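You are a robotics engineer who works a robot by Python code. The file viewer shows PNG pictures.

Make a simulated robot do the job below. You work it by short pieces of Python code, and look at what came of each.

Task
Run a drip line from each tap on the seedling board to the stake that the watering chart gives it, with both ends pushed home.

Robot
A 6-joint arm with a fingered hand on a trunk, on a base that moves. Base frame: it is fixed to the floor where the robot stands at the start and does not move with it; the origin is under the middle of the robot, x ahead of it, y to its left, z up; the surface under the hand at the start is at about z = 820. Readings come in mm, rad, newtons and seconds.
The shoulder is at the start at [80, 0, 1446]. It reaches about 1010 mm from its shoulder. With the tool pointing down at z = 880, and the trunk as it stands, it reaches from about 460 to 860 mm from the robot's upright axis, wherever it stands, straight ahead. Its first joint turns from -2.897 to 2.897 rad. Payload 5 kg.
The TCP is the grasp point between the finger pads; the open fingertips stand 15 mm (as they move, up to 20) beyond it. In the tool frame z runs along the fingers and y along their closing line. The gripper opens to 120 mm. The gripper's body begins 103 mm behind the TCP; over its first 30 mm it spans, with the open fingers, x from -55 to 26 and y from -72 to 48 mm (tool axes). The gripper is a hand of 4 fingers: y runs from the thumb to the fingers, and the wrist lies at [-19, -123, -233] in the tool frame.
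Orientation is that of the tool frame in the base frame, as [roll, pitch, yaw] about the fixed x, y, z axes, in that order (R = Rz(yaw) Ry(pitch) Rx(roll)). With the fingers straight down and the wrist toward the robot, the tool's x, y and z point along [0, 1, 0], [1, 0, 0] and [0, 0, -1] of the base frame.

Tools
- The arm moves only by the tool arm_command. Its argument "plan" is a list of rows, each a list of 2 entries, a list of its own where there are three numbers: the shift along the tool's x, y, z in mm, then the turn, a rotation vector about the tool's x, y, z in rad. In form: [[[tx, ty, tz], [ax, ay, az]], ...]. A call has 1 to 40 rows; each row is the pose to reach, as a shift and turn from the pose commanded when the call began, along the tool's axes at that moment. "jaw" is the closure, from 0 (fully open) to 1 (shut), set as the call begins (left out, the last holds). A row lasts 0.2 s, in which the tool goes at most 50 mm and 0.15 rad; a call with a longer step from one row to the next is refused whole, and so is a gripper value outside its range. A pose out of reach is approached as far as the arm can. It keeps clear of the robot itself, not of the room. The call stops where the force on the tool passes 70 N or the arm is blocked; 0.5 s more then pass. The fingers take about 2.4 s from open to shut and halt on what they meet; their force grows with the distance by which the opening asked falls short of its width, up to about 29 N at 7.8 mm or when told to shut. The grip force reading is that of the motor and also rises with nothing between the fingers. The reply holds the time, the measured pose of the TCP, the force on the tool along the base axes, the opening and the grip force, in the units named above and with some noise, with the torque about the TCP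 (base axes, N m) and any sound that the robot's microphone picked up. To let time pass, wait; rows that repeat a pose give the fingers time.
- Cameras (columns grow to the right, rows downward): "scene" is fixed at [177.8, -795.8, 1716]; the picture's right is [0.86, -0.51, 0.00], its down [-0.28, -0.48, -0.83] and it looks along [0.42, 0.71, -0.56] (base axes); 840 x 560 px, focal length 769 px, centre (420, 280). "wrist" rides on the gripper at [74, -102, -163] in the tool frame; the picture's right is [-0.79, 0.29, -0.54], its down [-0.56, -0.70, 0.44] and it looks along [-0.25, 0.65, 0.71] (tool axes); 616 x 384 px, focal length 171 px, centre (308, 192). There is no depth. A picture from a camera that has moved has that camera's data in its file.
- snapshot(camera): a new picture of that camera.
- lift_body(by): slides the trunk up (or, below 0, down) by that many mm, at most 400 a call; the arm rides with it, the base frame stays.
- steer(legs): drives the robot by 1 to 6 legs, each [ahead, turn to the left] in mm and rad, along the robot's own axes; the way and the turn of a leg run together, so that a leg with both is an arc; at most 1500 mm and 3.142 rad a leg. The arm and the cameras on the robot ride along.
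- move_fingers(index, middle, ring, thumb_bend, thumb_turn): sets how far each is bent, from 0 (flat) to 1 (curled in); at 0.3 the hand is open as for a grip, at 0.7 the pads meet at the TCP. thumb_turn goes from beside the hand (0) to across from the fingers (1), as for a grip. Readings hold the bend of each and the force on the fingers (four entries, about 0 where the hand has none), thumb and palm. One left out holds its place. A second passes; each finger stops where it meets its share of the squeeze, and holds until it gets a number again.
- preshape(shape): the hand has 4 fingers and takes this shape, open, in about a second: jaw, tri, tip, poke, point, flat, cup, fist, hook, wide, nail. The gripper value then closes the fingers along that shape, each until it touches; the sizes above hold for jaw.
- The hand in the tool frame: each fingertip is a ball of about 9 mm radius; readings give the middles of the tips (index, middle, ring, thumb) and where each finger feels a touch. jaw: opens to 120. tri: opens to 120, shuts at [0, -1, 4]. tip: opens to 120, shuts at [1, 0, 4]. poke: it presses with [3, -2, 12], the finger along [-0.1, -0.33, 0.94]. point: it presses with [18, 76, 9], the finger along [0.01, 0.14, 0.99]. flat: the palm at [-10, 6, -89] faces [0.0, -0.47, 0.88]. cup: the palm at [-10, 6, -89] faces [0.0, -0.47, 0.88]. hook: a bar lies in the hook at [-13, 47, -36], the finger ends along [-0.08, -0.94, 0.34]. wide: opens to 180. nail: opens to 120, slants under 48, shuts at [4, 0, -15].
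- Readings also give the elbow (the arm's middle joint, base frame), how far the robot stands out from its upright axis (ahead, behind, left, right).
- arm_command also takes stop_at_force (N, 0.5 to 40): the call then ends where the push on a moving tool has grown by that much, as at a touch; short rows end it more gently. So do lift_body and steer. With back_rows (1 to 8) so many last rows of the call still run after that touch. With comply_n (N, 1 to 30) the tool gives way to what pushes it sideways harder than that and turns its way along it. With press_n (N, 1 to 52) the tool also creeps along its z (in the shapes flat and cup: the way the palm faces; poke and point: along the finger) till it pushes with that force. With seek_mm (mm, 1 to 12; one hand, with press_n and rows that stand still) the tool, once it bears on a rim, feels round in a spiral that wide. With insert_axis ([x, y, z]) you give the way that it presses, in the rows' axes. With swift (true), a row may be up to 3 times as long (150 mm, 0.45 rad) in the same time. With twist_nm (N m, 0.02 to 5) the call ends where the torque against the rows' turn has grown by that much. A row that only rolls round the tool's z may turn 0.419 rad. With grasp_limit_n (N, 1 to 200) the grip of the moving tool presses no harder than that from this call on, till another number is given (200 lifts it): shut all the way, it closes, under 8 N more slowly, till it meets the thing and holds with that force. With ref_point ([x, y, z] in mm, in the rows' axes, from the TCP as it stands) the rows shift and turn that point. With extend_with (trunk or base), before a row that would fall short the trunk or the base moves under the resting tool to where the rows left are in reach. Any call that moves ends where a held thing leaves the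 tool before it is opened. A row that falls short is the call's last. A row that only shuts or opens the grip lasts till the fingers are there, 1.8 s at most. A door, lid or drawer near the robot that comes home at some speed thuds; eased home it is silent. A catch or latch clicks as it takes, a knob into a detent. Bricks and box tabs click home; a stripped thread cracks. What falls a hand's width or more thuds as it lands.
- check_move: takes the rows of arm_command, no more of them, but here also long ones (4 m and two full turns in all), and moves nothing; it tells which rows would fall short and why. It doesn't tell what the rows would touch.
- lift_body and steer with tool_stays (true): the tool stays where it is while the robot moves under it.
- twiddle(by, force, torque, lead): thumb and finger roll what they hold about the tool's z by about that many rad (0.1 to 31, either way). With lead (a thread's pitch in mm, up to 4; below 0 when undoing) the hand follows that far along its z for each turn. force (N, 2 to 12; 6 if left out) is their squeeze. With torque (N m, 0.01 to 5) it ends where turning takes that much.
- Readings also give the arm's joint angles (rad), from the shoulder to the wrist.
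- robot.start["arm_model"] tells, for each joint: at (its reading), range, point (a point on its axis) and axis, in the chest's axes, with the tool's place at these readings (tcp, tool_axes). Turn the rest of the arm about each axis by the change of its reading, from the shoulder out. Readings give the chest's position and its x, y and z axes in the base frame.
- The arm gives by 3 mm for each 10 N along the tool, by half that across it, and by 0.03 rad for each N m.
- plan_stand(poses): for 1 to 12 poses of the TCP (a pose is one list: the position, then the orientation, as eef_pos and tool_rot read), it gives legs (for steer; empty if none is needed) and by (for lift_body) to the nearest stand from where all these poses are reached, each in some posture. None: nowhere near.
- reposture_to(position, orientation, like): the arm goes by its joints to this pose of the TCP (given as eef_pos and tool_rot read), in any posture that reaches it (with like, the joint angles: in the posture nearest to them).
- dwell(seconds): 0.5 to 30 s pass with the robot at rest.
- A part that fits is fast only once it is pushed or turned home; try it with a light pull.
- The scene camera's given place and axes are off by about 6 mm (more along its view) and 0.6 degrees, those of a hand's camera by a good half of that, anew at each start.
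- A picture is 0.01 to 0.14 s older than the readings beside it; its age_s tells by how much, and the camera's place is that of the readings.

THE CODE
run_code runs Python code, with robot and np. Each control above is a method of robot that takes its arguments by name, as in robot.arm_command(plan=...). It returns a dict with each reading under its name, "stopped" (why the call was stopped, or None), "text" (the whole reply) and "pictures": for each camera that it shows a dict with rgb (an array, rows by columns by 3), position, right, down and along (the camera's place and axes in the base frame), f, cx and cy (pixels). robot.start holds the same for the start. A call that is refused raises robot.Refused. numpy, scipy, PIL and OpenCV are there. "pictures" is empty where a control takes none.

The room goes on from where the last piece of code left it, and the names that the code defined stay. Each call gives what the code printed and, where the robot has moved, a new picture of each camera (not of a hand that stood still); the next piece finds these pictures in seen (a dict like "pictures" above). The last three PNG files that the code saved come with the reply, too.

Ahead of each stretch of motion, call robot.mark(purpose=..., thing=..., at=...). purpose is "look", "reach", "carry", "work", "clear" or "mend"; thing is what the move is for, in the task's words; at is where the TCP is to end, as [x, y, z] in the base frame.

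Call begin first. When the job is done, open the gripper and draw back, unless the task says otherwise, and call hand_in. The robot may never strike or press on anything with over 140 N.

Request:
begin()

```text
The code runs in /workdir/runs/start0.
time_s: 0.0
eef_pos: [492.1, 519.8, 1149.8]
tool_rot: [-3.14, 0.0, 1.571]
ft_force: [0.7, 0.7, -0.7]
torque: [0.02, -0.01, 0.02]
grip_width: 119.5
gripper_force: 0.1
shape: jaw
bend: [0.3, 0.3, 0.3, 0.3, 0.97]
finger forces: [0.1, 0.0, 0.0, 0.0, 0.0, 0.0]
fingertips: [[7.7, 68.3, 4.3], [-14.4, 69.9, 5.0], [-36.2, 68.3, -0.1], [0.0, -68.7, 1.7]]
joint angles: [-1.047, 0.749, 0.0, 1.59, -0.586, -1.916, 0.724]
elbow: [230.9, 266.3, 1171.2]
trunk travel left (down, up): [-725.0, 115.0]
robot x, y, heading: [-0.4, 0.4, -0.0]
stands out: [583.0, 296.0, 610.0, 338.0]
chest position: [0.8, 1.1, 1445.9]
chest axes: [[1.0, 0.0, -0.0001], [0.0, 1.0, -0.0002], [0.0001, 0.0002, 1.0]]
at 0 s; pictures: scene, wrist
```

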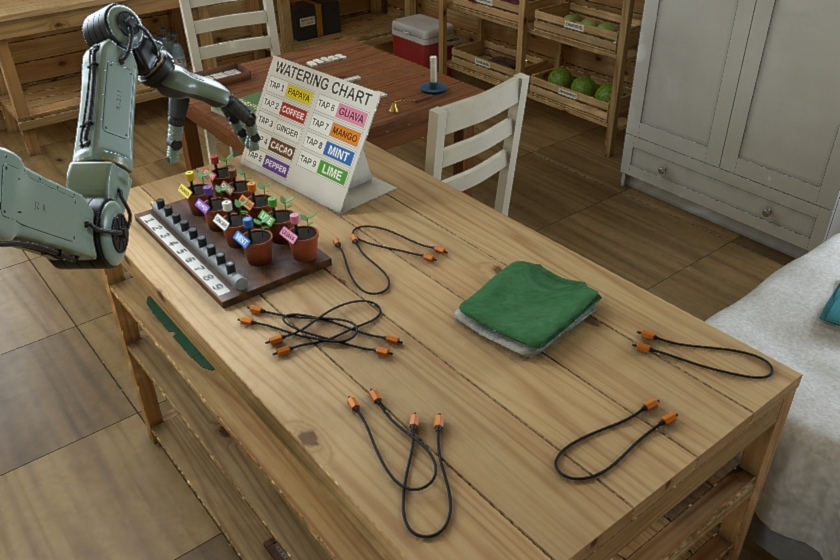

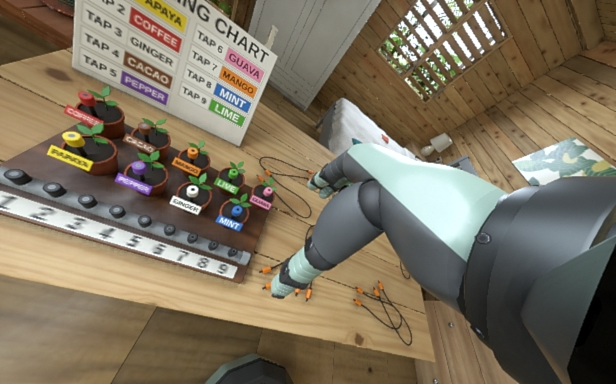

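```python
import numpy as np, cv2
from PIL import Image
print(robot.start.keys())
for k,v in robot.start.items():
    if k not in('pictures','text'): print(k, v)
P=robot.start['pictures']
for c in P:
    print(c,{k:v for k,v in P[c].items() if k!='rgb'})
def crop(pic,x0,y0,x1,y1,s,name):
    im=Image.fromarray(pic['rgb'][y0:y1,x0:x1].astype(np.uint8)).resize((int((x1-x0)*s),int((y1-y0)*s)),Image.LANCZOS)
    im.save(name)
crop(P['scene'],120,130,350,320,5,'a.png')
crop(P['wrist'],0,60,300,300,4,'b.png')
crop(P['scene'],220,200,480,400,4.5,'c.png')
```

```text
dict_keys(['stopped', 'text', 'time_s', 'eef_pos', 'tool_rot', 'ft_force', 'torque', 'grip_width', 'gripper_force', 'shape', 'bend', 'finger forces', 'fingertips', 'joint angles', 'elbow', 'trunk travel left (down, up)', 'robot x, y, heading', 'stands out', 'chest position', 'chest axes', 'pictures', 'arm_model'])
stopped None
time_s 0.0
eef_pos [492.1, 519.8, 1149.8]
tool_rot [-3.14, 0.0, 1.571]
ft_force [0.7, 0.7, -0.7]
torque [0.02, -0.01, 0.02]
grip_width 119.5
gripper_force 0.1
shape jaw
bend [0.3, 0.3, 0.3, 0.3, 0.97]
finger forces [0.1, 0.0, 0.0, 0.0, 0.0, 0.0]
fingertips [[7.7, 68.3, 4.3], [-14.4, 69.9, 5.0], [-36.2, 68.3, -0.1], [0.0, -68.7, 1.7]]
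joint angles [-1.047, 0.749, 0.0, 1.59, -0.586, -1.916, 0.724]
elbow [230.9, 266.3, 1171.2]
trunk travel left (down, up) [-725.0, 115.0]
robot x, y, heading [-0.4, 0.4, -0.0]
stands out [583.0, 296.0, 610.0, 338.0]
chest position [0.8, 1.1, 1445.9]
chest axes [[1.0, 0.0, -0.0001], [0.0, 1.0, -0.0002], [0.0001, 0.0002, 1.0]]
arm_model {'at': [-1.04737, 0.7491, 0.0, 1.59034, -0.58678, -1.91655, 0.72344], 'range': [[-2.86234, 2.86234], [-1.15192, 2.16421], [0.0, 0.0], [0.03491, 2.56563], [-2.86234, 2.86234], [-2.00713, 2.00713], [-3.00197, 3.00197]], 'point': [[79.9, -0.3, 105.1], [79.9, -0.3, 0.1], [121.5, 71.8, -89.3], [232.7, 264.4, -271.6], [285.2, 355.5, -223.8], [368.2, 499.3, -63.1], [410.3, 499.4, -119.1]], 'axis': [[0.0001, 0.0002, -1.0], [0.8661, -0.4998, 0.0], [0.0, 0.0, 0.0], [0.8661, -0.4998, 0.0], [0.3593, 0.6225, 0.6953], [0.5289, -0.7496, 0.3979], [0.6017, 0.0005, -0.7987]], 'slides': [False, False, False, False, False, False, False], 'tcp': [491.1, 518.9, -296.2], 'tool_axes': [[-0.0002, 1.0, 0.0005], [1.0, 0.0002, -0.0002], [-0.0002, 0.0005, -1.0]]}
scene {'position': array([ 177.8, -795.8, 1716. ]), 'right': array([ 0.8596, -0.511 ,  0.    ]), 'down': array([-0.2839, -0.4775, -0.8315]), 'along': array([ 0.4249,  0.7147, -0.5556]), 'f': 769.3, 'cx': 420.0, 'cy': 280.0, 'age_s': 0.034}
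wrist {'position': array([ 388.6,  592.5, 1313.4]), 'right': array([ 0.2885, -0.789 ,  0.5424]), 'down': array([-0.6991, -0.5606, -0.4437]), 'along': array([ 0.6542, -0.2512, -0.7133]), 'f': 170.7, 'cx': 308.0, 'cy': 192.0, 'age_s': 0.049}
at 0 s; pictures: a.png, b.png, c.png
```

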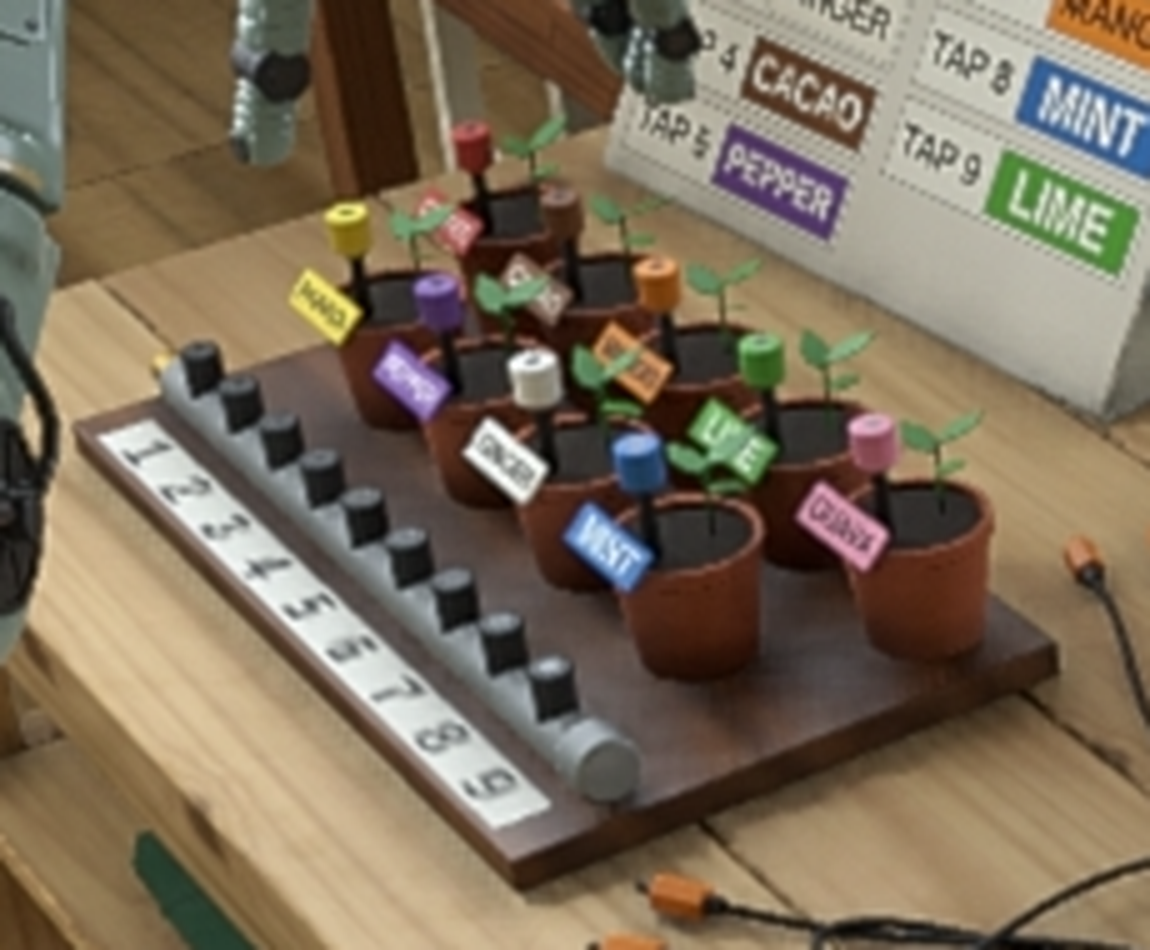

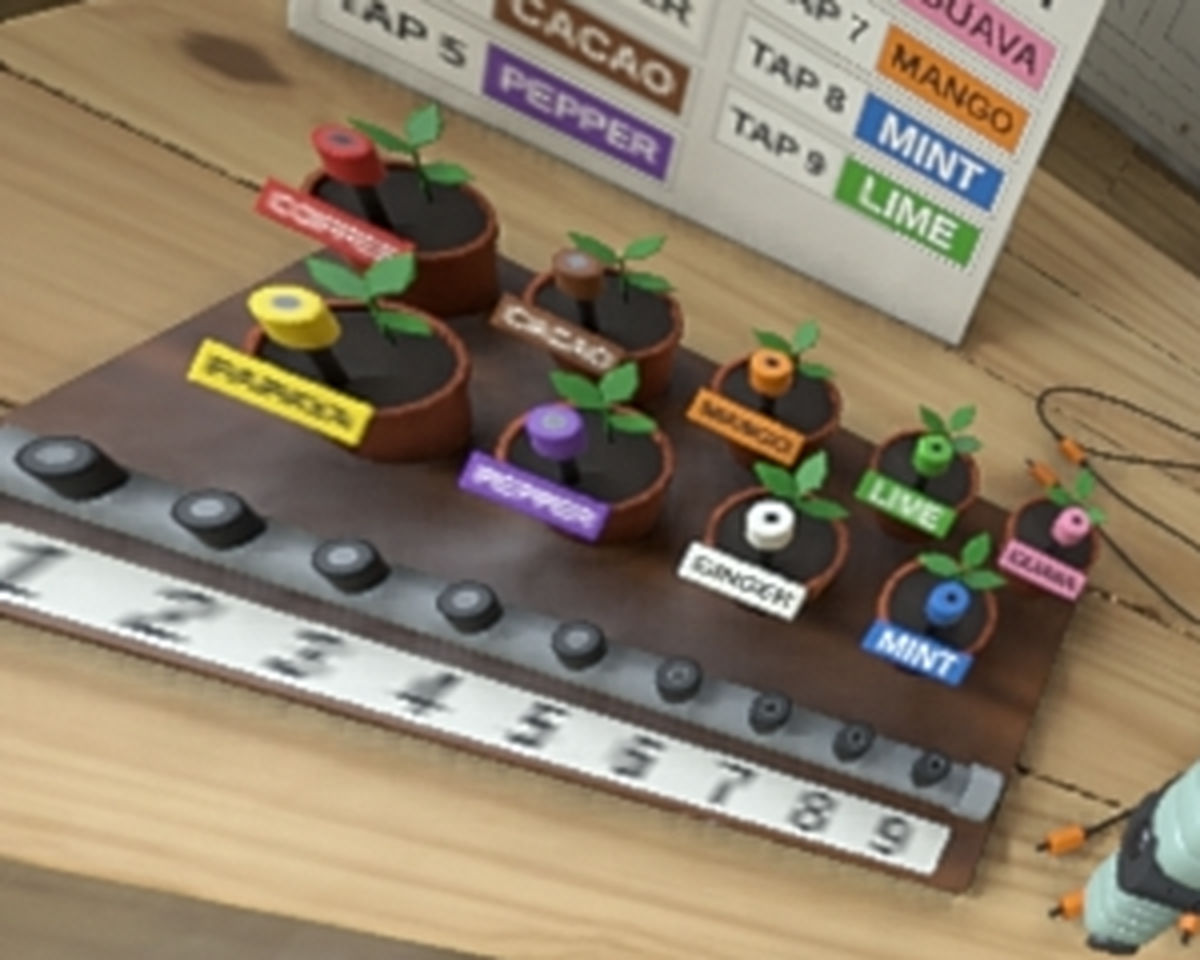

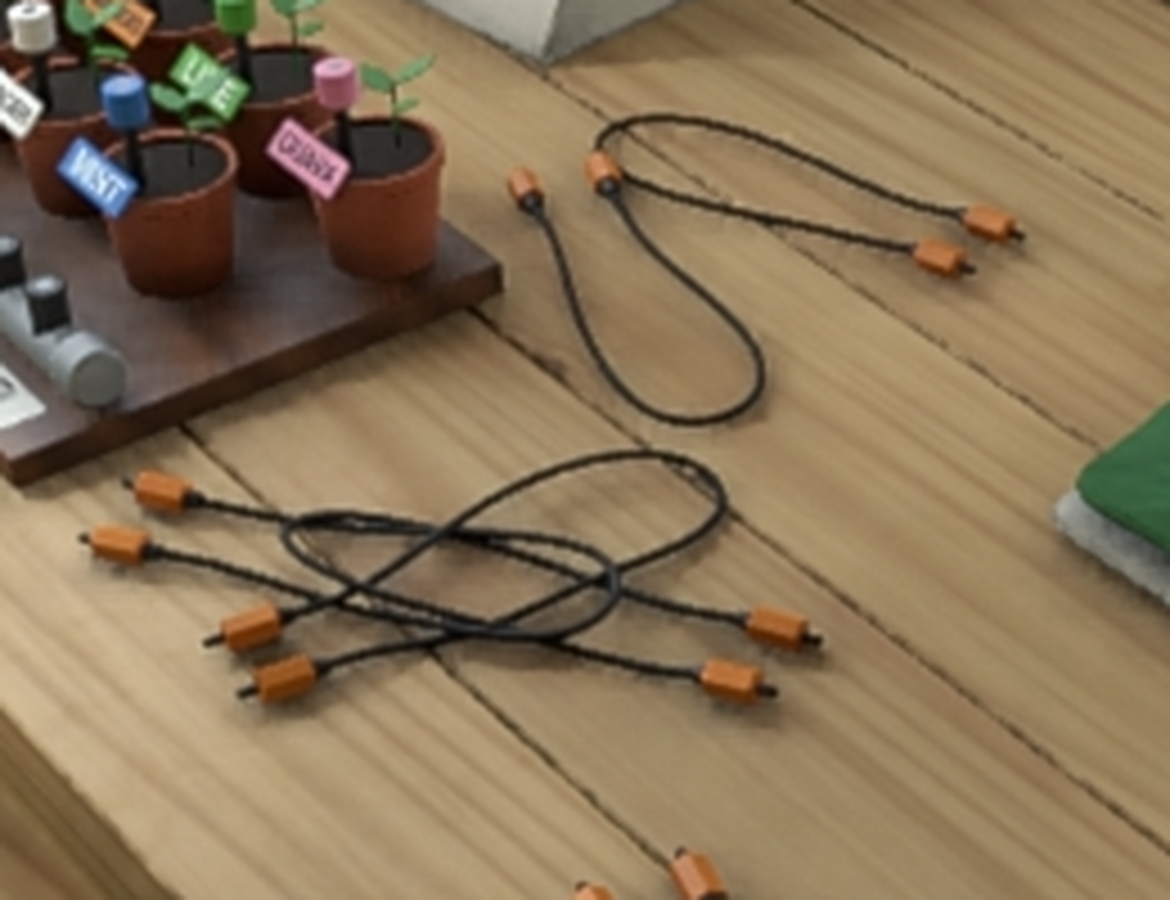

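```python
def ray(pic,u,v):
    d=np.array(pic['along'])+np.array(pic['right'])*(u-pic['cx'])/pic['f']+np.array(pic['down'])*(v-pic['cy'])/pic['f']
    return np.array(pic['position'],float),d/np.linalg.norm(d)
def onz(pic,u,v,z):
    o,d=ray(pic,u,v); return o+d*(z-o[2])/d[2]
def proj(pic,p):
    q=np.array(p,float)-np.array(pic['position'])
    z=q@np.array(pic['along'])
    return np.array([pic['cx']+pic['f']*(q@np.array(pic['right']))/z, pic['cy']+pic['f']*(q@np.array(pic['down']))/z])
def tri(obs):
    A=np.zeros((3,3));b=np.zeros(3)
    for pic,u,v in obs:
        o,d=ray(pic,u,v);M=np.eye(3)-np.outer(d,d);A+=M;b+=M@o
    p=np.linalg.solve(A,b)
    return p,[np.round(proj(pic,p)-[u,v],1) for pic,u,v in obs]
S0=P['scene'];W0=P['wrist']
sa=lambda x,y:(120+x/5-0.5,130+y/5-0.5)
wb=lambda x,y:(0+x/4-0.5,60+y/4-0.5)
tapsS=[(201,350),(240,385),(280,421),(322,459),(365,497),(409,538),(455,579),(503,623),(552,667)]
tapsW=[(60,458),(205,508),(343,555),(466,601),(578,641),(678,676),(770,708),(856,738),(934,765)]
for a,b in zip(tapsS,tapsW):
    print(tri([(S0,*sa(*a)),(W0,*wb(*b))]))
st={'papaya':((347,211),(286,302)),'pepper':((437,284),(555,422)),'ginger':((535,359),(771,518)),'mint':((639,443),(950,600)),'coffee':((472,130),(340,141)),'cacao':((561,195),(578,263)),'mango':((657,265),(772,362)),'lime':((761,342),(935,447)),'guava':((874,424),(1075,520))}
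for k,(a,b) in st.items():
    print(k,tri([(S0,*sa(*a)),(W0,*wb(*b))]))
crop(S0,320,370,480,550,5,'a.png')
crop(S0,530,310,800,500,4,'b.png')
crop(S0,240,40,400,220,5,'c.png')
```

```text
(array([466.18458841, 922.76976981, 857.6669327 ]), [array([-5.,  1.]), array([10.6, -3.7])])
(array([472.83880881, 879.13340809, 856.75858244]), [array([-4.9,  1.2]), array([ 8.8, -3.9])])
(array([479.23169019, 831.78226235, 857.91450791]), [array([-4.6,  1.4]), array([ 7. , -3.8])])
(array([484.71586008, 783.33193004, 859.37030026]), [array([-4.7,  1.6]), array([ 6., -4.])])
(array([490.53326292, 735.65852635, 861.21549553]), [array([-4.7,  1.7]), array([ 5.1, -4. ])])
(array([496.6047704 , 689.96579189, 861.3479921 ]), [array([-4.5,  1.8]), array([ 4.3, -3.9])])
(array([502.73896904, 644.03173414, 862.32065452]), [array([-4.4,  1.9]), array([ 3.7, -3.8])])
(array([508.84183797, 597.4493058 , 863.04127289]), [array([-4.3,  2. ]), array([ 3.1, -3.6])])
(array([514.88152995, 551.83795434, 864.11066325]), [array([-4.2,  2.1]), array([ 2.6, -3.5])])
papaya (array([544.73343957, 904.44560876, 916.55204229]), [array([-3.4,  1.8]), array([ 5.4, -3.1])])
pepper (array([556.38966273, 800.42530073, 920.23366539]), [array([-3.2,  1.9]), array([ 3.6, -3. ])])
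ginger (array([568.5251762 , 699.59833617, 924.11092182]), [array([-3.2,  2.2]), array([ 2.8, -3.1])])
mint (array([579.79690835, 600.0099325 , 926.50210542]), [array([-3.3,  2.5]), array([ 2.3, -3. ])])
coffee (array([630.34971332, 976.55321727, 908.88984938]), [array([-2.3,  2. ]), array([ 2.9, -2.6])])
cacao (array([639.65119752, 866.50433907, 916.7308243 ]), [array([-2.1,  2. ]), array([ 2.1, -2.3])])
mango (array([650.62310474, 763.90288682, 921.3645951 ]), [array([-1.9,  1.9]), array([ 1.6, -2.1])])
lime (array([661.92907801, 663.83879174, 923.95154624]), [array([-1.9,  2. ]), array([ 1.3, -1.9])])
guava (array([673.57830893, 564.9381548 , 926.36855936]), [array([-2. ,  2.2]), array([ 1.2, -1.9])])
at 0 s; pictures: a.png, b.png, c.png
```

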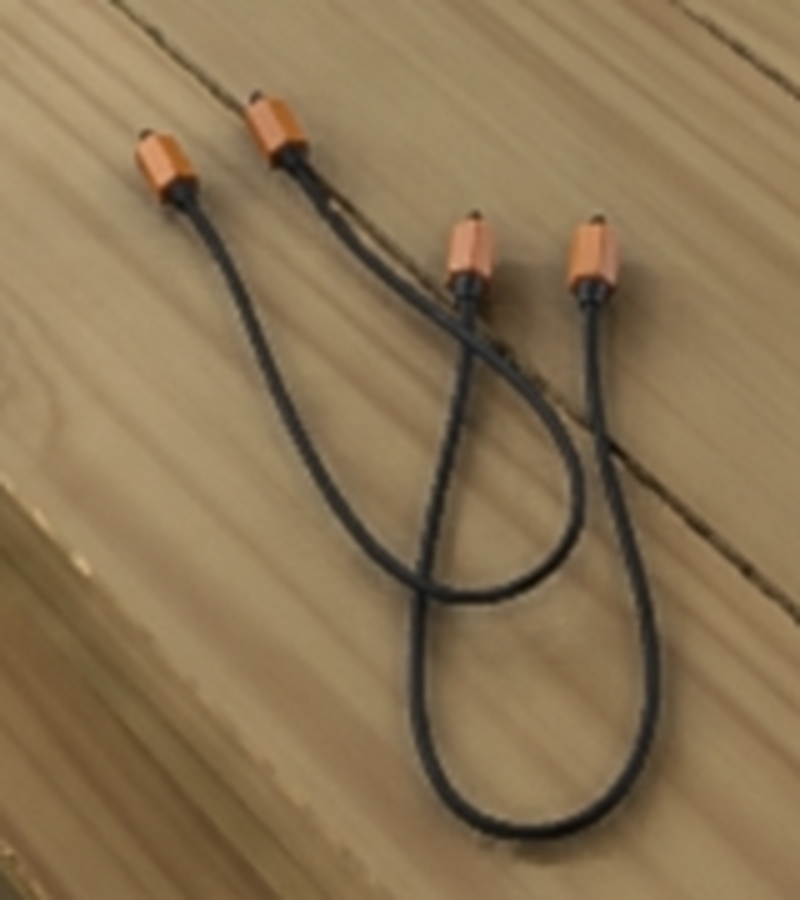

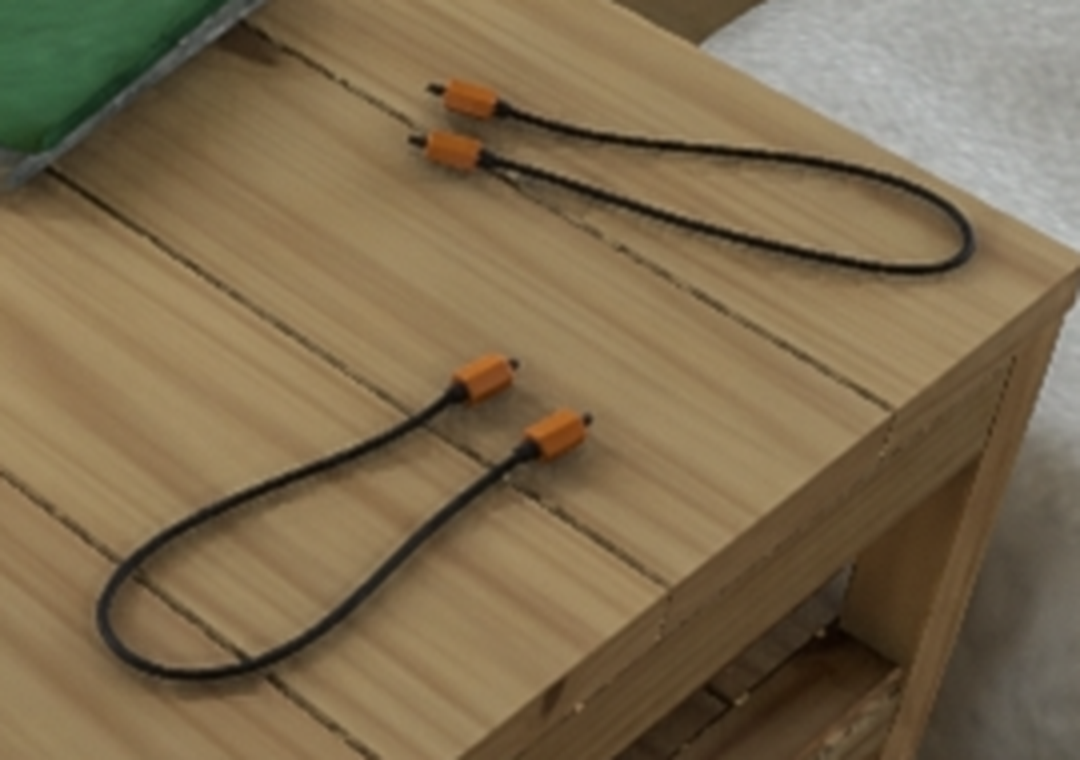

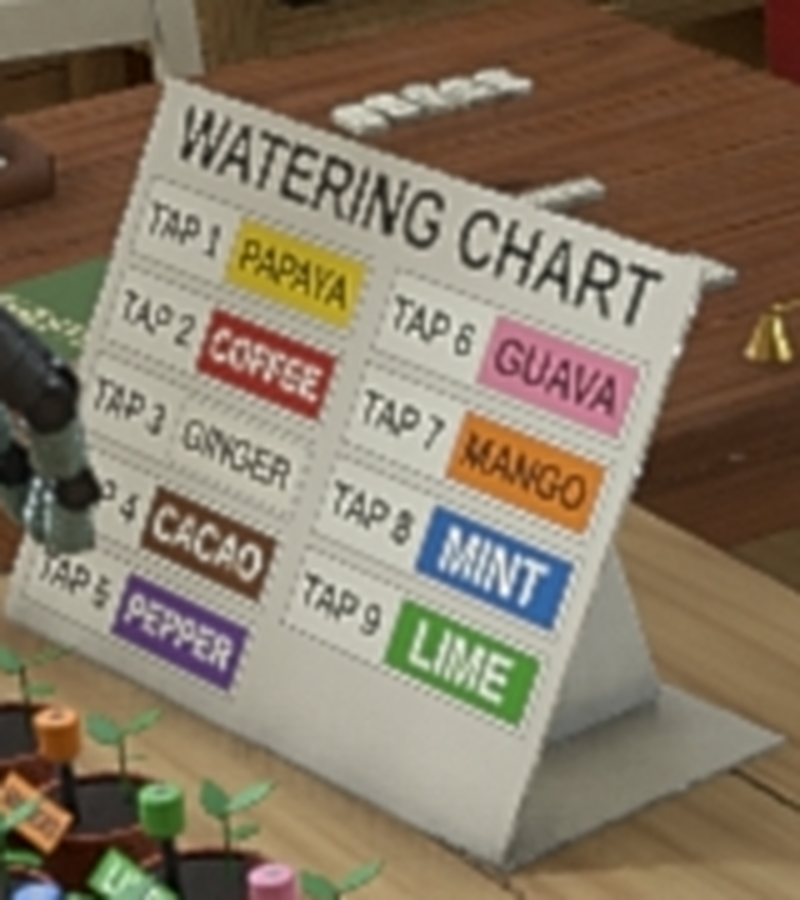

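```python
np.set_printoptions(precision=1,suppress=True,linewidth=160)
def ortho(pic,x0,x1,y0,y1,z,s,name=None,grid=100):
    # picture up = +x, left = +y
    xs=np.arange(x1,x0,-1/s);ys=np.arange(y1,y0,-1/s)
    X,Y=np.meshgrid(xs,ys,indexing='ij')
    Q=np.stack([X,Y,np.full_like(X,z)],-1)-np.array(pic['position'])
    zz=Q@np.array(pic['along'])
    u=pic['cx']+pic['f']*(Q@np.array(pic['right']))/zz; v=pic['cy']+pic['f']*(Q@np.array(pic['down']))/zz
    u[zz<=0]=-10
    im=cv2.remap(pic['rgb'].astype(np.uint8),u.astype(np.float32),v.astype(np.float32),cv2.INTER_CUBIC)
    im=np.ascontiguousarray(im)
    if grid:
        for x in np.arange(np.ceil(x0/grid)*grid,x1,grid):
            r=int(round((x1-x)*s)); cv2.putText(im,str(int(x)),(2,r-2),0,0.45,(0,0,255),1)
            for y in np.arange(np.ceil(y0/grid)*grid,y1,grid):
                c=int(round((y1-y)*s)); cv2.drawMarker(im,(c,r),(0,0,255),cv2.MARKER_CROSS,7,1)
        for y in np.arange(np.ceil(y0/grid)*grid,y1,grid):
            c=int(round((y1-y)*s)); cv2.putText(im,str(int(y)),(c-14,12),0,0.45,(0,0,255),1)
    if name: Image.fromarray(im).save(name)
    return im
ortho(S0,300,1250,-450,1300,825,0.9,'a.png')
ortho(W0,200,1000,-100,1300,825,1.0,'b.png')
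```

```text
at 0 s; pictures: a.png, b.png
```

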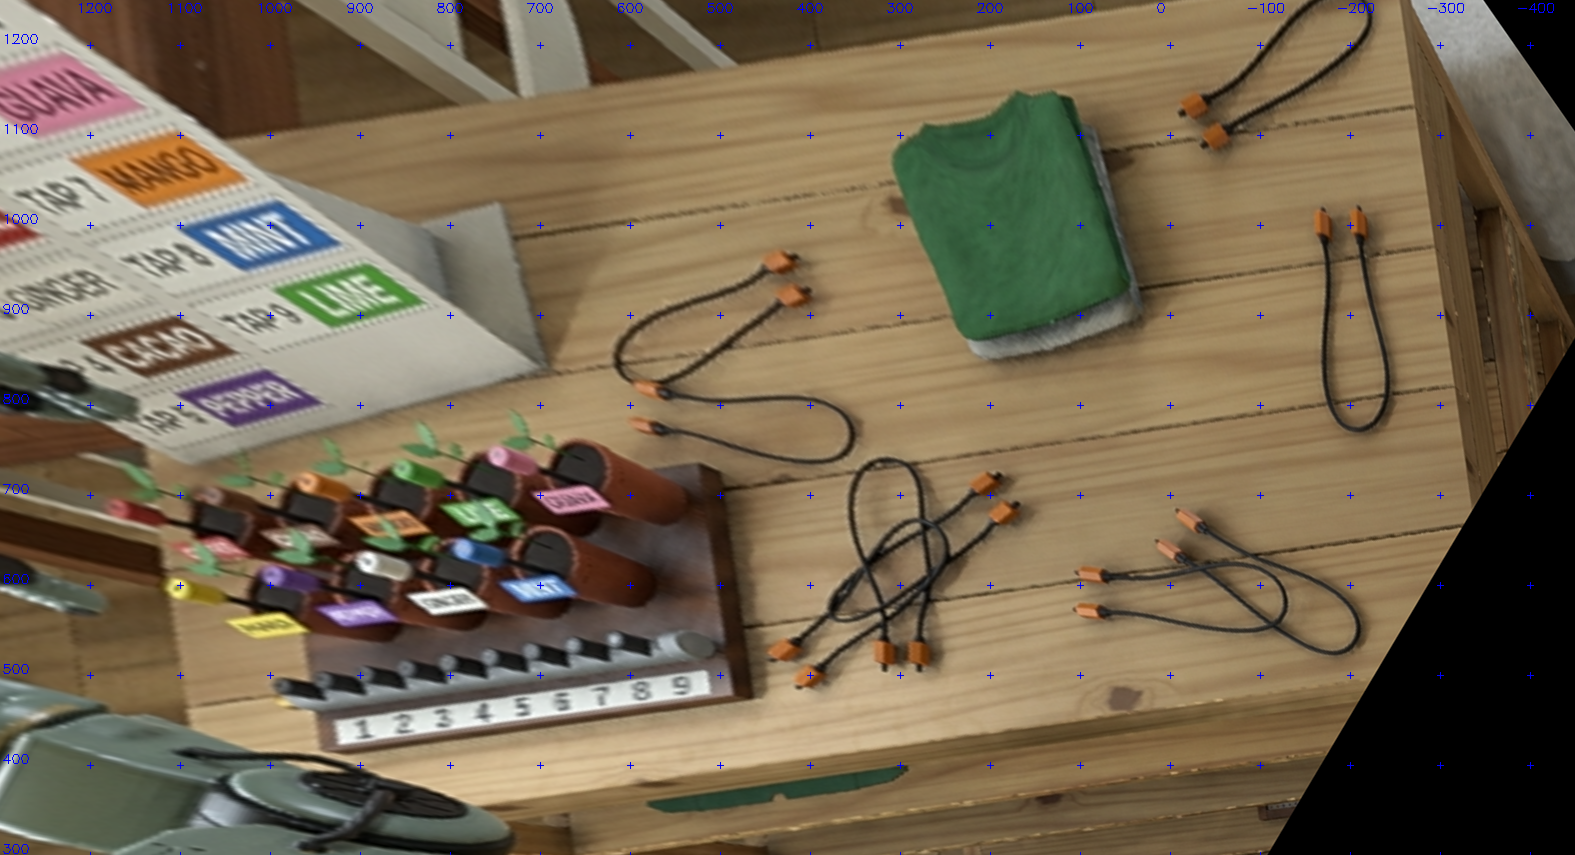

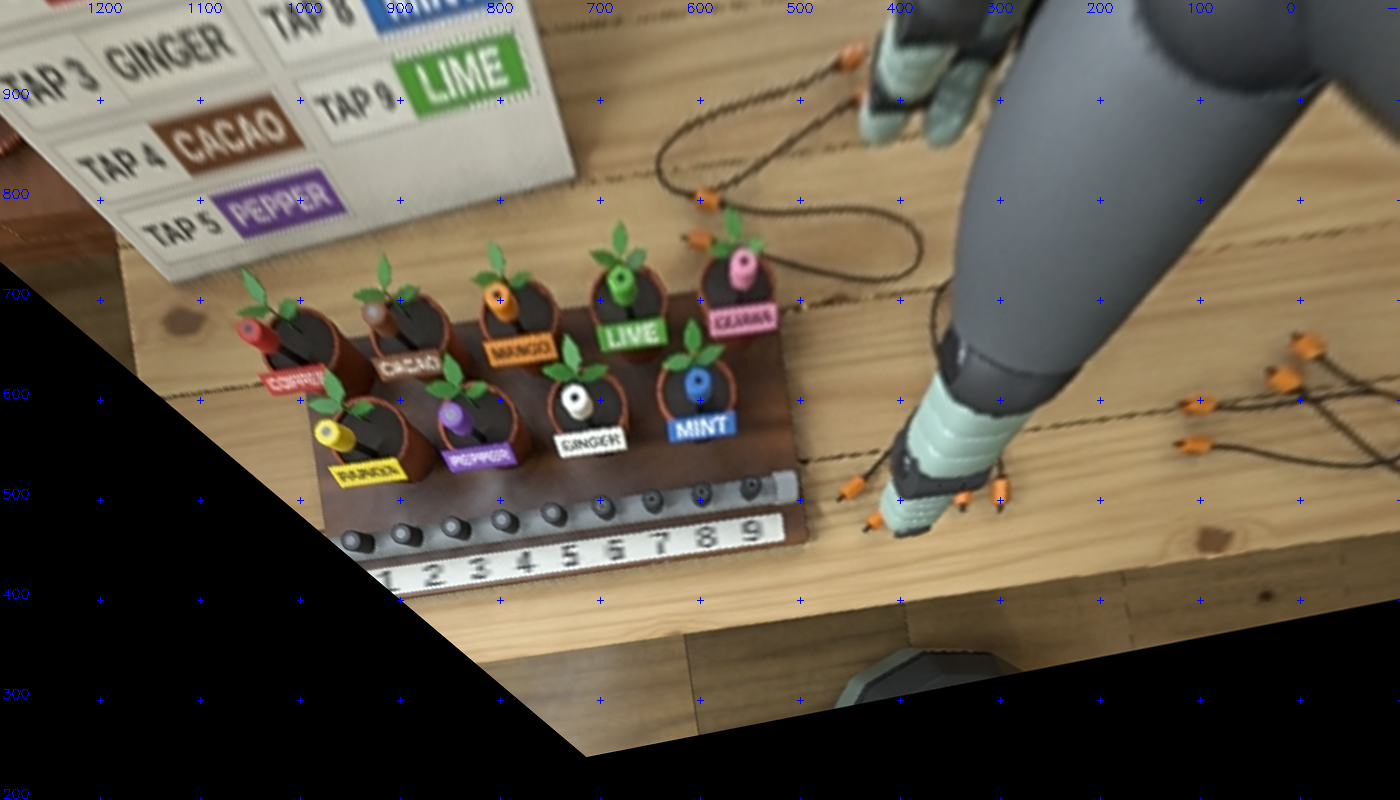

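```python
from scipy.spatial.transform import Rotation as Rot
from scipy.optimize import least_squares
AM=robot.start['arm_model']
q0=np.array(AM['at']);PT=np.array(AM['point']);AX=np.array(AM['axis']);RNG=np.array(AM['range'])
TCP0=np.array(AM['tcp']);R0=np.array(AM['tool_axes']).T
def rv(ax,a):
    n=np.linalg.norm(ax)
    if n<1e-6: return np.eye(3)
    x,y,z=ax/n;K=np.array([[0,-z,y],[z,0,-x],[-y,x,0]]);return np.eye(3)+np.sin(a)*K+(1-np.cos(a))*K@K
def fk(q):
    R=np.eye(3);t=np.zeros(3);pts=[];axs=[]
    for i in range(7):
        pts.append(R@PT[i]+t);axs.append(R@AX[i])
        Ri=rv(AX[i],q[i]-q0[i]);ti=PT[i]-Ri@PT[i]
        t=R@ti+t;R=R@Ri
    return R@TCP0+t,R@R0,np.array(pts),np.array(axs)
print(R0.T@(PT[5]-TCP0),R0.T@AX[6]*100)
for q in ([0,0,0,0,0,0,0],[0,0,0,1.57,0,0,0],[0,1.0,0,0.035,0,0,0],[0,1,0,2.56,0,0,0]):
    p,R,pts,axs=fk(np.array(q,float));print(q,p,'elbow',pts[3],'wrist',pts[5],np.linalg.norm(pts[5]-pts[1]));print(np.round(R.T,2).tolist())
Z=np.array([0,0,1.])
def rpy(R): return Rot.from_matrix(R).as_euler('xyz')
def Rof(r): return Rot.from_euler('xyz',r).as_matrix()
def Rgrasp(az,tg,opt):
    a=np.array([np.cos(az),np.sin(az),0]);z=np.sin(tg)*a-np.cos(tg)*Z
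    x=(np.cos(tg)*a+np.sin(tg)*Z)*(1 if opt=='A' else -1)
    return np.array([x,np.cross(z,x),z]).T
def Rins(az,tg,opt):
    h=np.array([np.cos(az),np.sin(az),0]);ti=np.pi/2-tg;z=np.sin(ti)*h-np.cos(ti)*Z
    x=(-np.sin(ti)*Z-np.cos(ti)*h)*(1 if opt=='A' else -1)
    return np.array([x,np.cross(z,x),z]).T
D=np.pi/180
pl={'B1':((1002,-170),0),'B2':((1002,-210),0),'A1':((1133,-27),125),'A2':((1098,-50),125),'H1':((525,318),180),'tap1':None}
for nm,p,R in [('tap1 A',[455,925,874],Rins(8*D,45*D,'A')),('coffee A',[630,976,937],Rins(8*D,45*D,'A')),('H1 A',[510,330,830],Rgrasp(180*D,45*D,'A')),('H1 B',[510,330,830],Rgrasp(180*D,45*D,'B')),('B1 A',[985,-150,830],Rgrasp(0,45*D,'A')),('A2 A',[1080,-30,830],Rgrasp(125*D,45*D,'A')),('A2 B',[1080,-30,830],Rgrasp(125*D,45*D,'B')),('A2 B 20',[1080,-30,830],Rgrasp(125*D,20*D,'B')),('A2 A 0',[1080,-30,830],Rgrasp(125*D,0*D,'A'))]:
    r=robot.plan_stand(poses=[list(map(float,p))+list(map(float,rpy(R)))])
    print(nm,r['text'] if isinstance(r,dict) else r)
```

```text
[ -19.5 -123.  -233.1] [-0.  60.2 79.9]
[0, 0, 0, 0, 0, 0, 0] [   37.9    19.4 -1007. ] elbow [ 118.6   -0.2 -407. ] wrist [  79.9   -0.2 -746.9] 746.9785828491865
[[0.0, 1.0, 0.0], [0.8, 0.0, -0.6], [-0.6, 0.0, -0.8]]
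[0, 0, 0, 1.57, 0, 0, 0] [ 718.6   19.3 -488.2] elbow [ 118.6   -0.2 -407. ] wrist [ 458.5   -0.2 -446. ] 585.0629513951592
[[0.0, 1.0, 0.0], [0.6, -0.0, 0.8], [0.8, 0.0, -0.6]]
[0, 1.0, 0, 0.035, 0, 0, 0] [ 918.1   19.3 -563. ] elbow [ 443.4   -0.3 -187.3] wrist [ 715.9   -0.2 -394. ] 748.2199927925863
[[0.0, 1.0, 0.0], [0.93, -0.0, 0.38], [0.38, 0.0, -0.93]]
[0, 1, 0, 2.56, 0, 0, 0] [273.3  19.1 393.8] elbow [ 443.4   -0.3 -187.3] wrist [340.6  -0.3 139. ] 295.45115608028027
[[-0.0, 1.0, 0.0], [-0.97, -0.0, 0.23], [0.23, -0.0, 0.97]]
tap1 A legs: [[0.0, 1.326], [309.2, 0.0], [0.0, -1.326]]
by: -100.0
coffee A legs: [[0.0, 1.374], [382.4, 0.0], [0.0, -1.374]]
by: -200.0
H1 A legs: [[0.0, -0.785], [212.1, 0.0], [0.0, 0.785]]
by: -300.0
H1 B legs: None
by: None
B1 A legs: [[0.0, -0.785], [212.1, 0.0], [0.0, 0.785]]
by: -400.0
A2 A legs: [[0.0, -0.785], [954.6, 0.0], [0.0, 0.785]]
by: -200.0
A2 B legs: None
by: None
A2 B 20 legs: None
by: None
A2 A 0 legs: [[0.0, -0.733], [1009.0, 0.0], [0.0, 0.733]]
by: -300.0
at 0 s; pictures: scene, wrist
```

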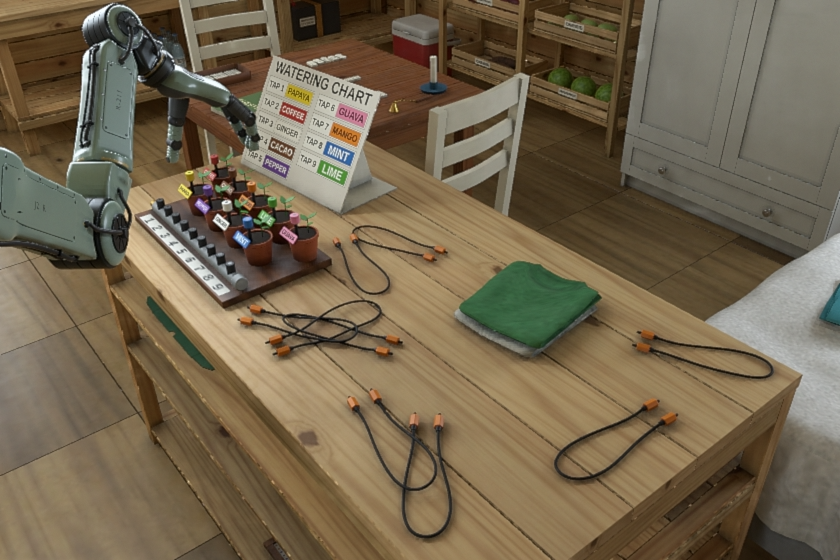

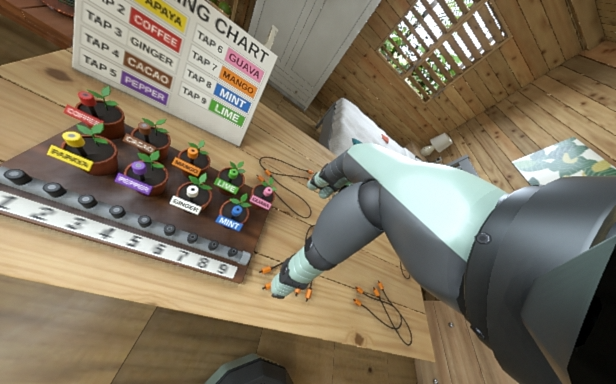

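```python
_,Rz0,pz,az0=fk(np.zeros(7));print(np.round(az0,3).tolist(),pz)
WT=np.array([-19.5,-123.0,-233.1])
SH=np.array([79.9,-0.25,0.1])
u1=np.array([38.7,-407.1]);u2=np.array([-38.7,-339.9]);L1=np.linalg.norm(u1);L2=np.linalg.norm(u2)
a1=np.arctan2(u1[0],-u1[1]);a2=np.arctan2(u2[0],-u2[1])
def Rzz(a): c,s=np.cos(a),np.sin(a);return np.array([[c,-s,0],[s,c,0],[0,0,1]])
def Ryy(a): c,s=np.cos(a),np.sin(a);return np.array([[c,0,s],[0,1,0],[-s,0,c]])
wrap=lambda a:(a+np.pi)%(2*np.pi)-np.pi
def ik(p,R,stand,lim=True):
    # stand=(x,y,heading,chest z)
    Rb=Rzz(stand[2]);pc=Rb.T@(np.array(p,float)-[stand[0],stand[1],stand[3]]);Rc=Rb.T@R
    w=pc+Rc@WT-SH;d=np.linalg.norm(w);out=[]
    c=(d*d-L1*L1-L2*L2)/(2*L1*L2)
    if abs(c)>1: return out
    e=np.arccos(c);q4=e+a1-a2
    for flip in(0,1):
        azm=np.arctan2(w[1],w[0])+flip*np.pi;r=np.hypot(w[0],w[1])*(-1 if flip else 1)
        q1=wrap(-azm);q2=np.arctan2(r,-w[2])-np.arctan2(L2*np.sin(e),L1+L2*np.cos(e))-a1
        M=(Rzz(-q1)@Ryy(-(q2+q4))).T@Rc@Rz0.T  # = Rz(-q5)Ry(s*q6)Rz(-q7)
        b=np.arccos(np.clip(M[2,2],-1,1))
        for s in(1,-1):
            al=np.arctan2(s*M[1,2],s*M[0,2]);ga=np.arctan2(s*M[2,1],-s*M[2,0])
            q=np.array([q1,q2,0,q4,wrap(-al),s*b*np.sign(az0[5][1]),wrap(-ga)])
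            if not lim or margin(q)>0: out.append(q)
    return out
JI=[0,1,3,4,5,6]
def margin(q): return np.min(np.minimum(q-RNG[:,0],RNG[:,1]-q)[JI])
def fkw(q,stand):
    p,R,pts,_=fk(q);Rb=Rzz(stand[2]);o=np.array([stand[0],stand[1],stand[3]])
    return Rb@p+o,Rb@R,pts@Rb.T+o
st0=(0.8,1.1,0,1445.9)
for q in ik(robot.start['eef_pos'],Rof(robot.start['tool_rot']),st0): print(np.round(q,3).tolist(),fkw(q,st0)[0])
# plugs (scene, roughly shifted to the wrist view)
PL={'heapTop':[((508,333),180),((506,297),180)],'heapMid':[((512,445),138),((481,420),138)],'heapLow':[((697,220),-45),((664,202),-45)],
'backL':[((800,595),78),((758,600),78)],'backR':[((942,452),-72),((905,437),-72)],'frontA':[((595,102),88),((555,106),88)],'frontB':[((655,-5),50),((620,17),50)],
'B':[((985,-155),0),((985,-195),0)],'A':[((1115,-10),125),((1080,-33),125)]}
def best(p,R,xy,hd,zs=range(1160,1561,50)):
    o=[]
    for z in zs:
        s=(xy[0],xy[1],hd,z)
        for q in ik(p,R,s):
            el=fkw(q,s)[2][3]
            if margin(q)>0.08 and q[3]>0.35 and el[2]>950: o.append(z);break
    return o
for xy,hd in [((0,0),0),((70,300),8*D),((40,500),8*D),((10,400),98*D)]:
    print('stand',xy,hd)
    for n,L in PL.items():
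        (x,y),az=L[0]
        print(' ',n,[(opt,tg,(lambda o:(min(o),max(o)) if o else None)(best([x,y,830],Rgrasp(az*D,tg*D,opt),xy,hd))) for opt in'AB' for tg in(30,45)])
    for n,p in [('tap1',[455,925,874]),('tap9',[510,550,874]),('coffee',[630,976,937]),('guava',[673,565,937])]:
        print(' ',n,[(opt,tg,(lambda o:(min(o),max(o)) if o else None)(best(p,Rins(8*D,tg*D,opt),xy,hd))) for opt in'AB' for tg in(30,45)])
```

```text
[[0.0, 0.0, -1.0], [0.0, -1.0, -0.0], [0.0, 0.0, 0.0], [0.0, -1.0, -0.0], [0.0, 0.0, -1.0], [-0.0, -1.0, -0.0], [0.0, 0.0, -1.0]] [[  79.9   -0.3  105.1]
 [  79.9   -0.3    0.1]
 [  79.9   -0.3 -122.1]
 [ 118.6   -0.2 -407. ]
 [  79.9   -0.2 -515.8]
 [  79.9   -0.2 -746.9]
 [  79.9   -0.1 -816.9]]
[-1.047, 0.75, 0.0, 1.59, -0.586, -1.918, 0.722] [ 492.   519.7 1149.9]
[-1.047, 0.75, 0.0, 1.59, 2.556, 1.918, -2.419] [ 492.1  519.7 1149.9]
stand (0, 0) 0
  heapTop [('A', 30, (1310, 1460)), ('A', 45, (1310, 1360)), ('B', 30, None), ('B', 45, None)]
  heapMid [('A', 30, (1360, 1560)), ('A', 45, (1310, 1460)), ('B', 30, None), ('B', 45, None)]
  heapLow [('A', 30, None), ('A', 45, None), ('B', 30, (1360, 1560)), ('B', 45, (1360, 1560))]
  backL [('A', 30, None), ('A', 45, (1160, 1160)), ('B', 30, None), ('B', 45, None)]
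  backR [('A', 30, None), ('A', 45, None), ('B', 30, None), ('B', 45, None)]
  frontA [('A', 30, (1360, 1560)), ('A', 45, (1360, 1560)), ('B', 30, None), ('B', 45, None)]
  frontB [('A', 30, (1360, 1560)), ('A', 45, (1360, 1560)), ('B', 30, (1410, 1410)), ('B', 45, (1410, 1410))]
  B [('A', 30, None), ('A', 45, (1160, 1160)), ('B', 30, None), ('B', 45, None)]
  A [('A', 30, None), ('A', 45, None), ('B', 30, None), ('B', 45, None)]
  tap1 [('A', 30, None), ('A', 45, None), ('B', 30, None), ('B', 45, None)]
  tap9 [('A', 30, (1360, 1560)), ('A', 45, (1360, 1560)), ('B', 30, (1210, 1260)), ('B', 45, (1260, 1310))]
  coffee [('A', 30, None), ('A', 45, None), ('B', 30, None), ('B', 45, None)]
  guava [('A', 30, (1260, 1510)), ('A', 45, (1210, 1510)), ('B', 30, None), ('B', 45, None)]
stand (70, 300) 0.13962634015954636
  heapTop [('A', 30, (1510, 1560)), ('A', 45, None), ('B', 30, (1560, 1560)), ('B', 45, None)]
  heapMid [('A', 30, (1360, 1560)), ('A', 45, (1360, 1560)), ('B', 30, None), ('B', 45, None)]
  heapLow [('A', 30, (1410, 1510)), ('A', 45, (1360, 1510)), ('B', 30, (1360, 1560)), ('B', 45, (1360, 1560))]
  backL [('A', 30, (1310, 1510)), ('A', 45, (1360, 1510)), ('B', 30, None), ('B', 45, None)]
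  backR [('A', 30, None), ('A', 45, None), ('B', 30, (1210, 1360)), ('B', 45, (1210, 1310))]
  frontA [('A', 30, (1360, 1560)), ('A', 45, (1360, 1510)), ('B', 30, None), ('B', 45, None)]
  frontB [('A', 30, (1360, 1560)), ('A', 45, (1360, 1510)), ('B', 30, None), ('B', 45, None)]
  B [('A', 30, None), ('A', 45, None), ('B', 30, None), ('B', 45, None)]
  A [('A', 30, None), ('A', 45, None), ('B', 30, None), ('B', 45, None)]
  tap1 [('A', 30, (1360, 1560)), ('A', 45, (1360, 1560)), ('B', 30, None), ('B', 45, None)]
  tap9 [('A', 30, (1360, 1560)), ('A', 45, (1360, 1560)), ('B', 30, (1360, 1560)), ('B', 45, (1360, 1560))]
  coffee [('A', 30, (1260, 1510)), ('A', 45, (1210, 1510)), ('B', 30, None), ('B', 45, None)]
  guava [('A', 30, (1360, 1560)), ('A', 45, (1360, 1560)), ('B', 30, (1360, 1560)), ('B', 45, (1360, 1560))]
stand (40, 500) 0.13962634015954636
  heapTop [('A', 30, (1460, 1460)), ('A', 45, None), ('B', 30, (1460, 1560)), ('B', 45, (1510, 1510))]
  heapMid [('A', 30, (1460, 1560)), ('A', 45, (1460, 1510)), ('B', 30, None), ('B', 45, None)]
  heapLow [('A', 30, (1310, 1460)), ('A', 45, (1310, 1460)), ('B', 30, (1360, 1560)), ('B', 45, (1360, 1560))]
  backL [('A', 30, (1310, 1510)), ('A', 45, (1360, 1510)), ('B', 30, None), ('B', 45, None)]
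  backR [('A', 30, None), ('A', 45, None), ('B', 30, (1210, 1360)), ('B', 45, (1210, 1360))]
  frontA [('A', 30, (1260, 1410)), ('A', 45, (1210, 1260)), ('B', 30, None), ('B', 45, None)]
  frontB [('A', 30, (1260, 1360)), ('A', 45, (1210, 1310)), ('B', 30, None), ('B', 45, None)]
  B [('A', 30, None), ('A', 45, None), ('B', 30, None), ('B', 45, None)]
  A [('A', 30, None), ('A', 45, None), ('B', 30, None), ('B', 45, None)]
  tap1 [('A', 30, (1360, 1560)), ('A', 45, (1360, 1560)), ('B', 30, (1410, 1510)), ('B', 45, (1460, 1510))]
  tap9 [('A', 30, (1360, 1560)), ('A', 45, (1360, 1560)), ('B', 30, (1360, 1560)), ('B', 45, (1360, 1560))]
  coffee [('A', 30, (1360, 1560)), ('A', 45, (1310, 1560)), ('B', 30, (1260, 1410)), ('B', 45, (1260, 1460))]
  guava [('A', 30, (1360, 1560)), ('A', 45, (1360, 1560)), ('B', 30, (1360, 1560)), ('B', 45, (1360, 1560))]
stand (10, 400) 1.710422666954443
  heapTop [('A', 30, None), ('A', 45, None), ('B', 30, (1410, 1460)), ('B', 45, None)]
  heapMid [('A', 30, (1310, 1460)), ('A', 45, (1360, 1360)), ('B', 30, None), ('B', 45, None)]
  heapLow [('A', 30, (1160, 1260)), ('A', 45, (1210, 1310)), ('B', 30, (1260, 1460)), ('B', 45, (1310, 1460))]
  backL [('A', 30, (1210, 1360)), ('A', 45, (1260, 1360)), ('B', 30, None), ('B', 45, None)]
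  backR [('A', 30, None), ('A', 45, None), ('B', 30, None), ('B', 45, None)]
  frontA [('A', 30, (1160, 1310)), ('A', 45, (1160, 1160)), ('B', 30, None), ('B', 45, None)]
  frontB [('A', 30, (1160, 1260)), ('A', 45, (1160, 1210)), ('B', 30, None), ('B', 45, None)]
  B [('A', 30, None), ('A', 45, None), ('B', 30, None), ('B', 45, None)]
  A [('A', 30, None), ('A', 45, None), ('B', 30, None), ('B', 45, None)]
  tap1 [('A', 30, (1360, 1560)), ('A', 45, (1360, 1560)), ('B', 30, (1310, 1410)), ('B', 45, (1310, 1460))]
  tap9 [('A', 30, (1360, 1560)), ('A', 45, (1360, 1560)), ('B', 30, (1360, 1560)), ('B', 45, (1360, 1560))]
  coffee [('A', 30, (1310, 1510)), ('A', 45, (1260, 1510)), ('B', 30, (1160, 1260)), ('B', 45, (1160, 1210))]
  guava [('A', 30, (1360, 1560)), ('A', 45, (1310, 1560)), ('B', 30, (1360, 1560)), ('B', 45, (1310, 1560))]
at 0 s; pictures: none, as the robot has not moved
```

```python
LOG=[]   # every picture with the readings beside it
def keep(r,tag):
    global last
    last=r
    if r.get('pictures'): LOG.append(dict(tag=tag,pics=r['pictures'],pos=np.array(r['eef_pos']),R=Rof(r['tool_rot']),tips=np.array(r['fingertips'])))
    return r
keep(robot.start,'start')
robot.mark(purpose='reach',thing='drip line plug',at=[508,333,830])
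r=keep(robot.preshape(shape='tip'),'tip');print(r['text'])
```

```text
time_s: 0.9
eef_pos: [491.9, 519.9, 1149.9]
tool_rot: [-3.14, 0.0, 1.571]
ft_force: [-0.4, -0.2, 0.7]
torque: [-0.01, -0.01, 0.03]
grip_width: 115.9
gripper_force: 0.0
shape: tip
bend: [0.32, 0.9, 0.94, 0.3, 0.97]
finger forces: [0.1, 0.1, 0.0, 0.1, 0.0, 0.0]
fingertips: [[0.1, 63.7, 4.7], [-11.9, -4.4, -50.3], [-33.1, -8.2, -63.7], [-0.1, -69.5, 2.3]]
joint angles: [-1.047, 0.749, 0.0, 1.59, -0.588, -1.916, 0.724]
elbow: [230.9, 266.3, 1171.2]
trunk travel left (down, up): [-725.0, 115.0]
robot x, y, heading: [-0.4, 0.4, -0.0]
stands out: [567.0, 296.0, 610.0, 338.0]
chest position: [0.7, 1.1, 1445.9]
chest axes: [[1.0, 0.0, 0.0], [0.0, 1.0, -0.0002], [0.0, 0.0002, 1.0]]
at 1 s; pictures: scene, wrist
```

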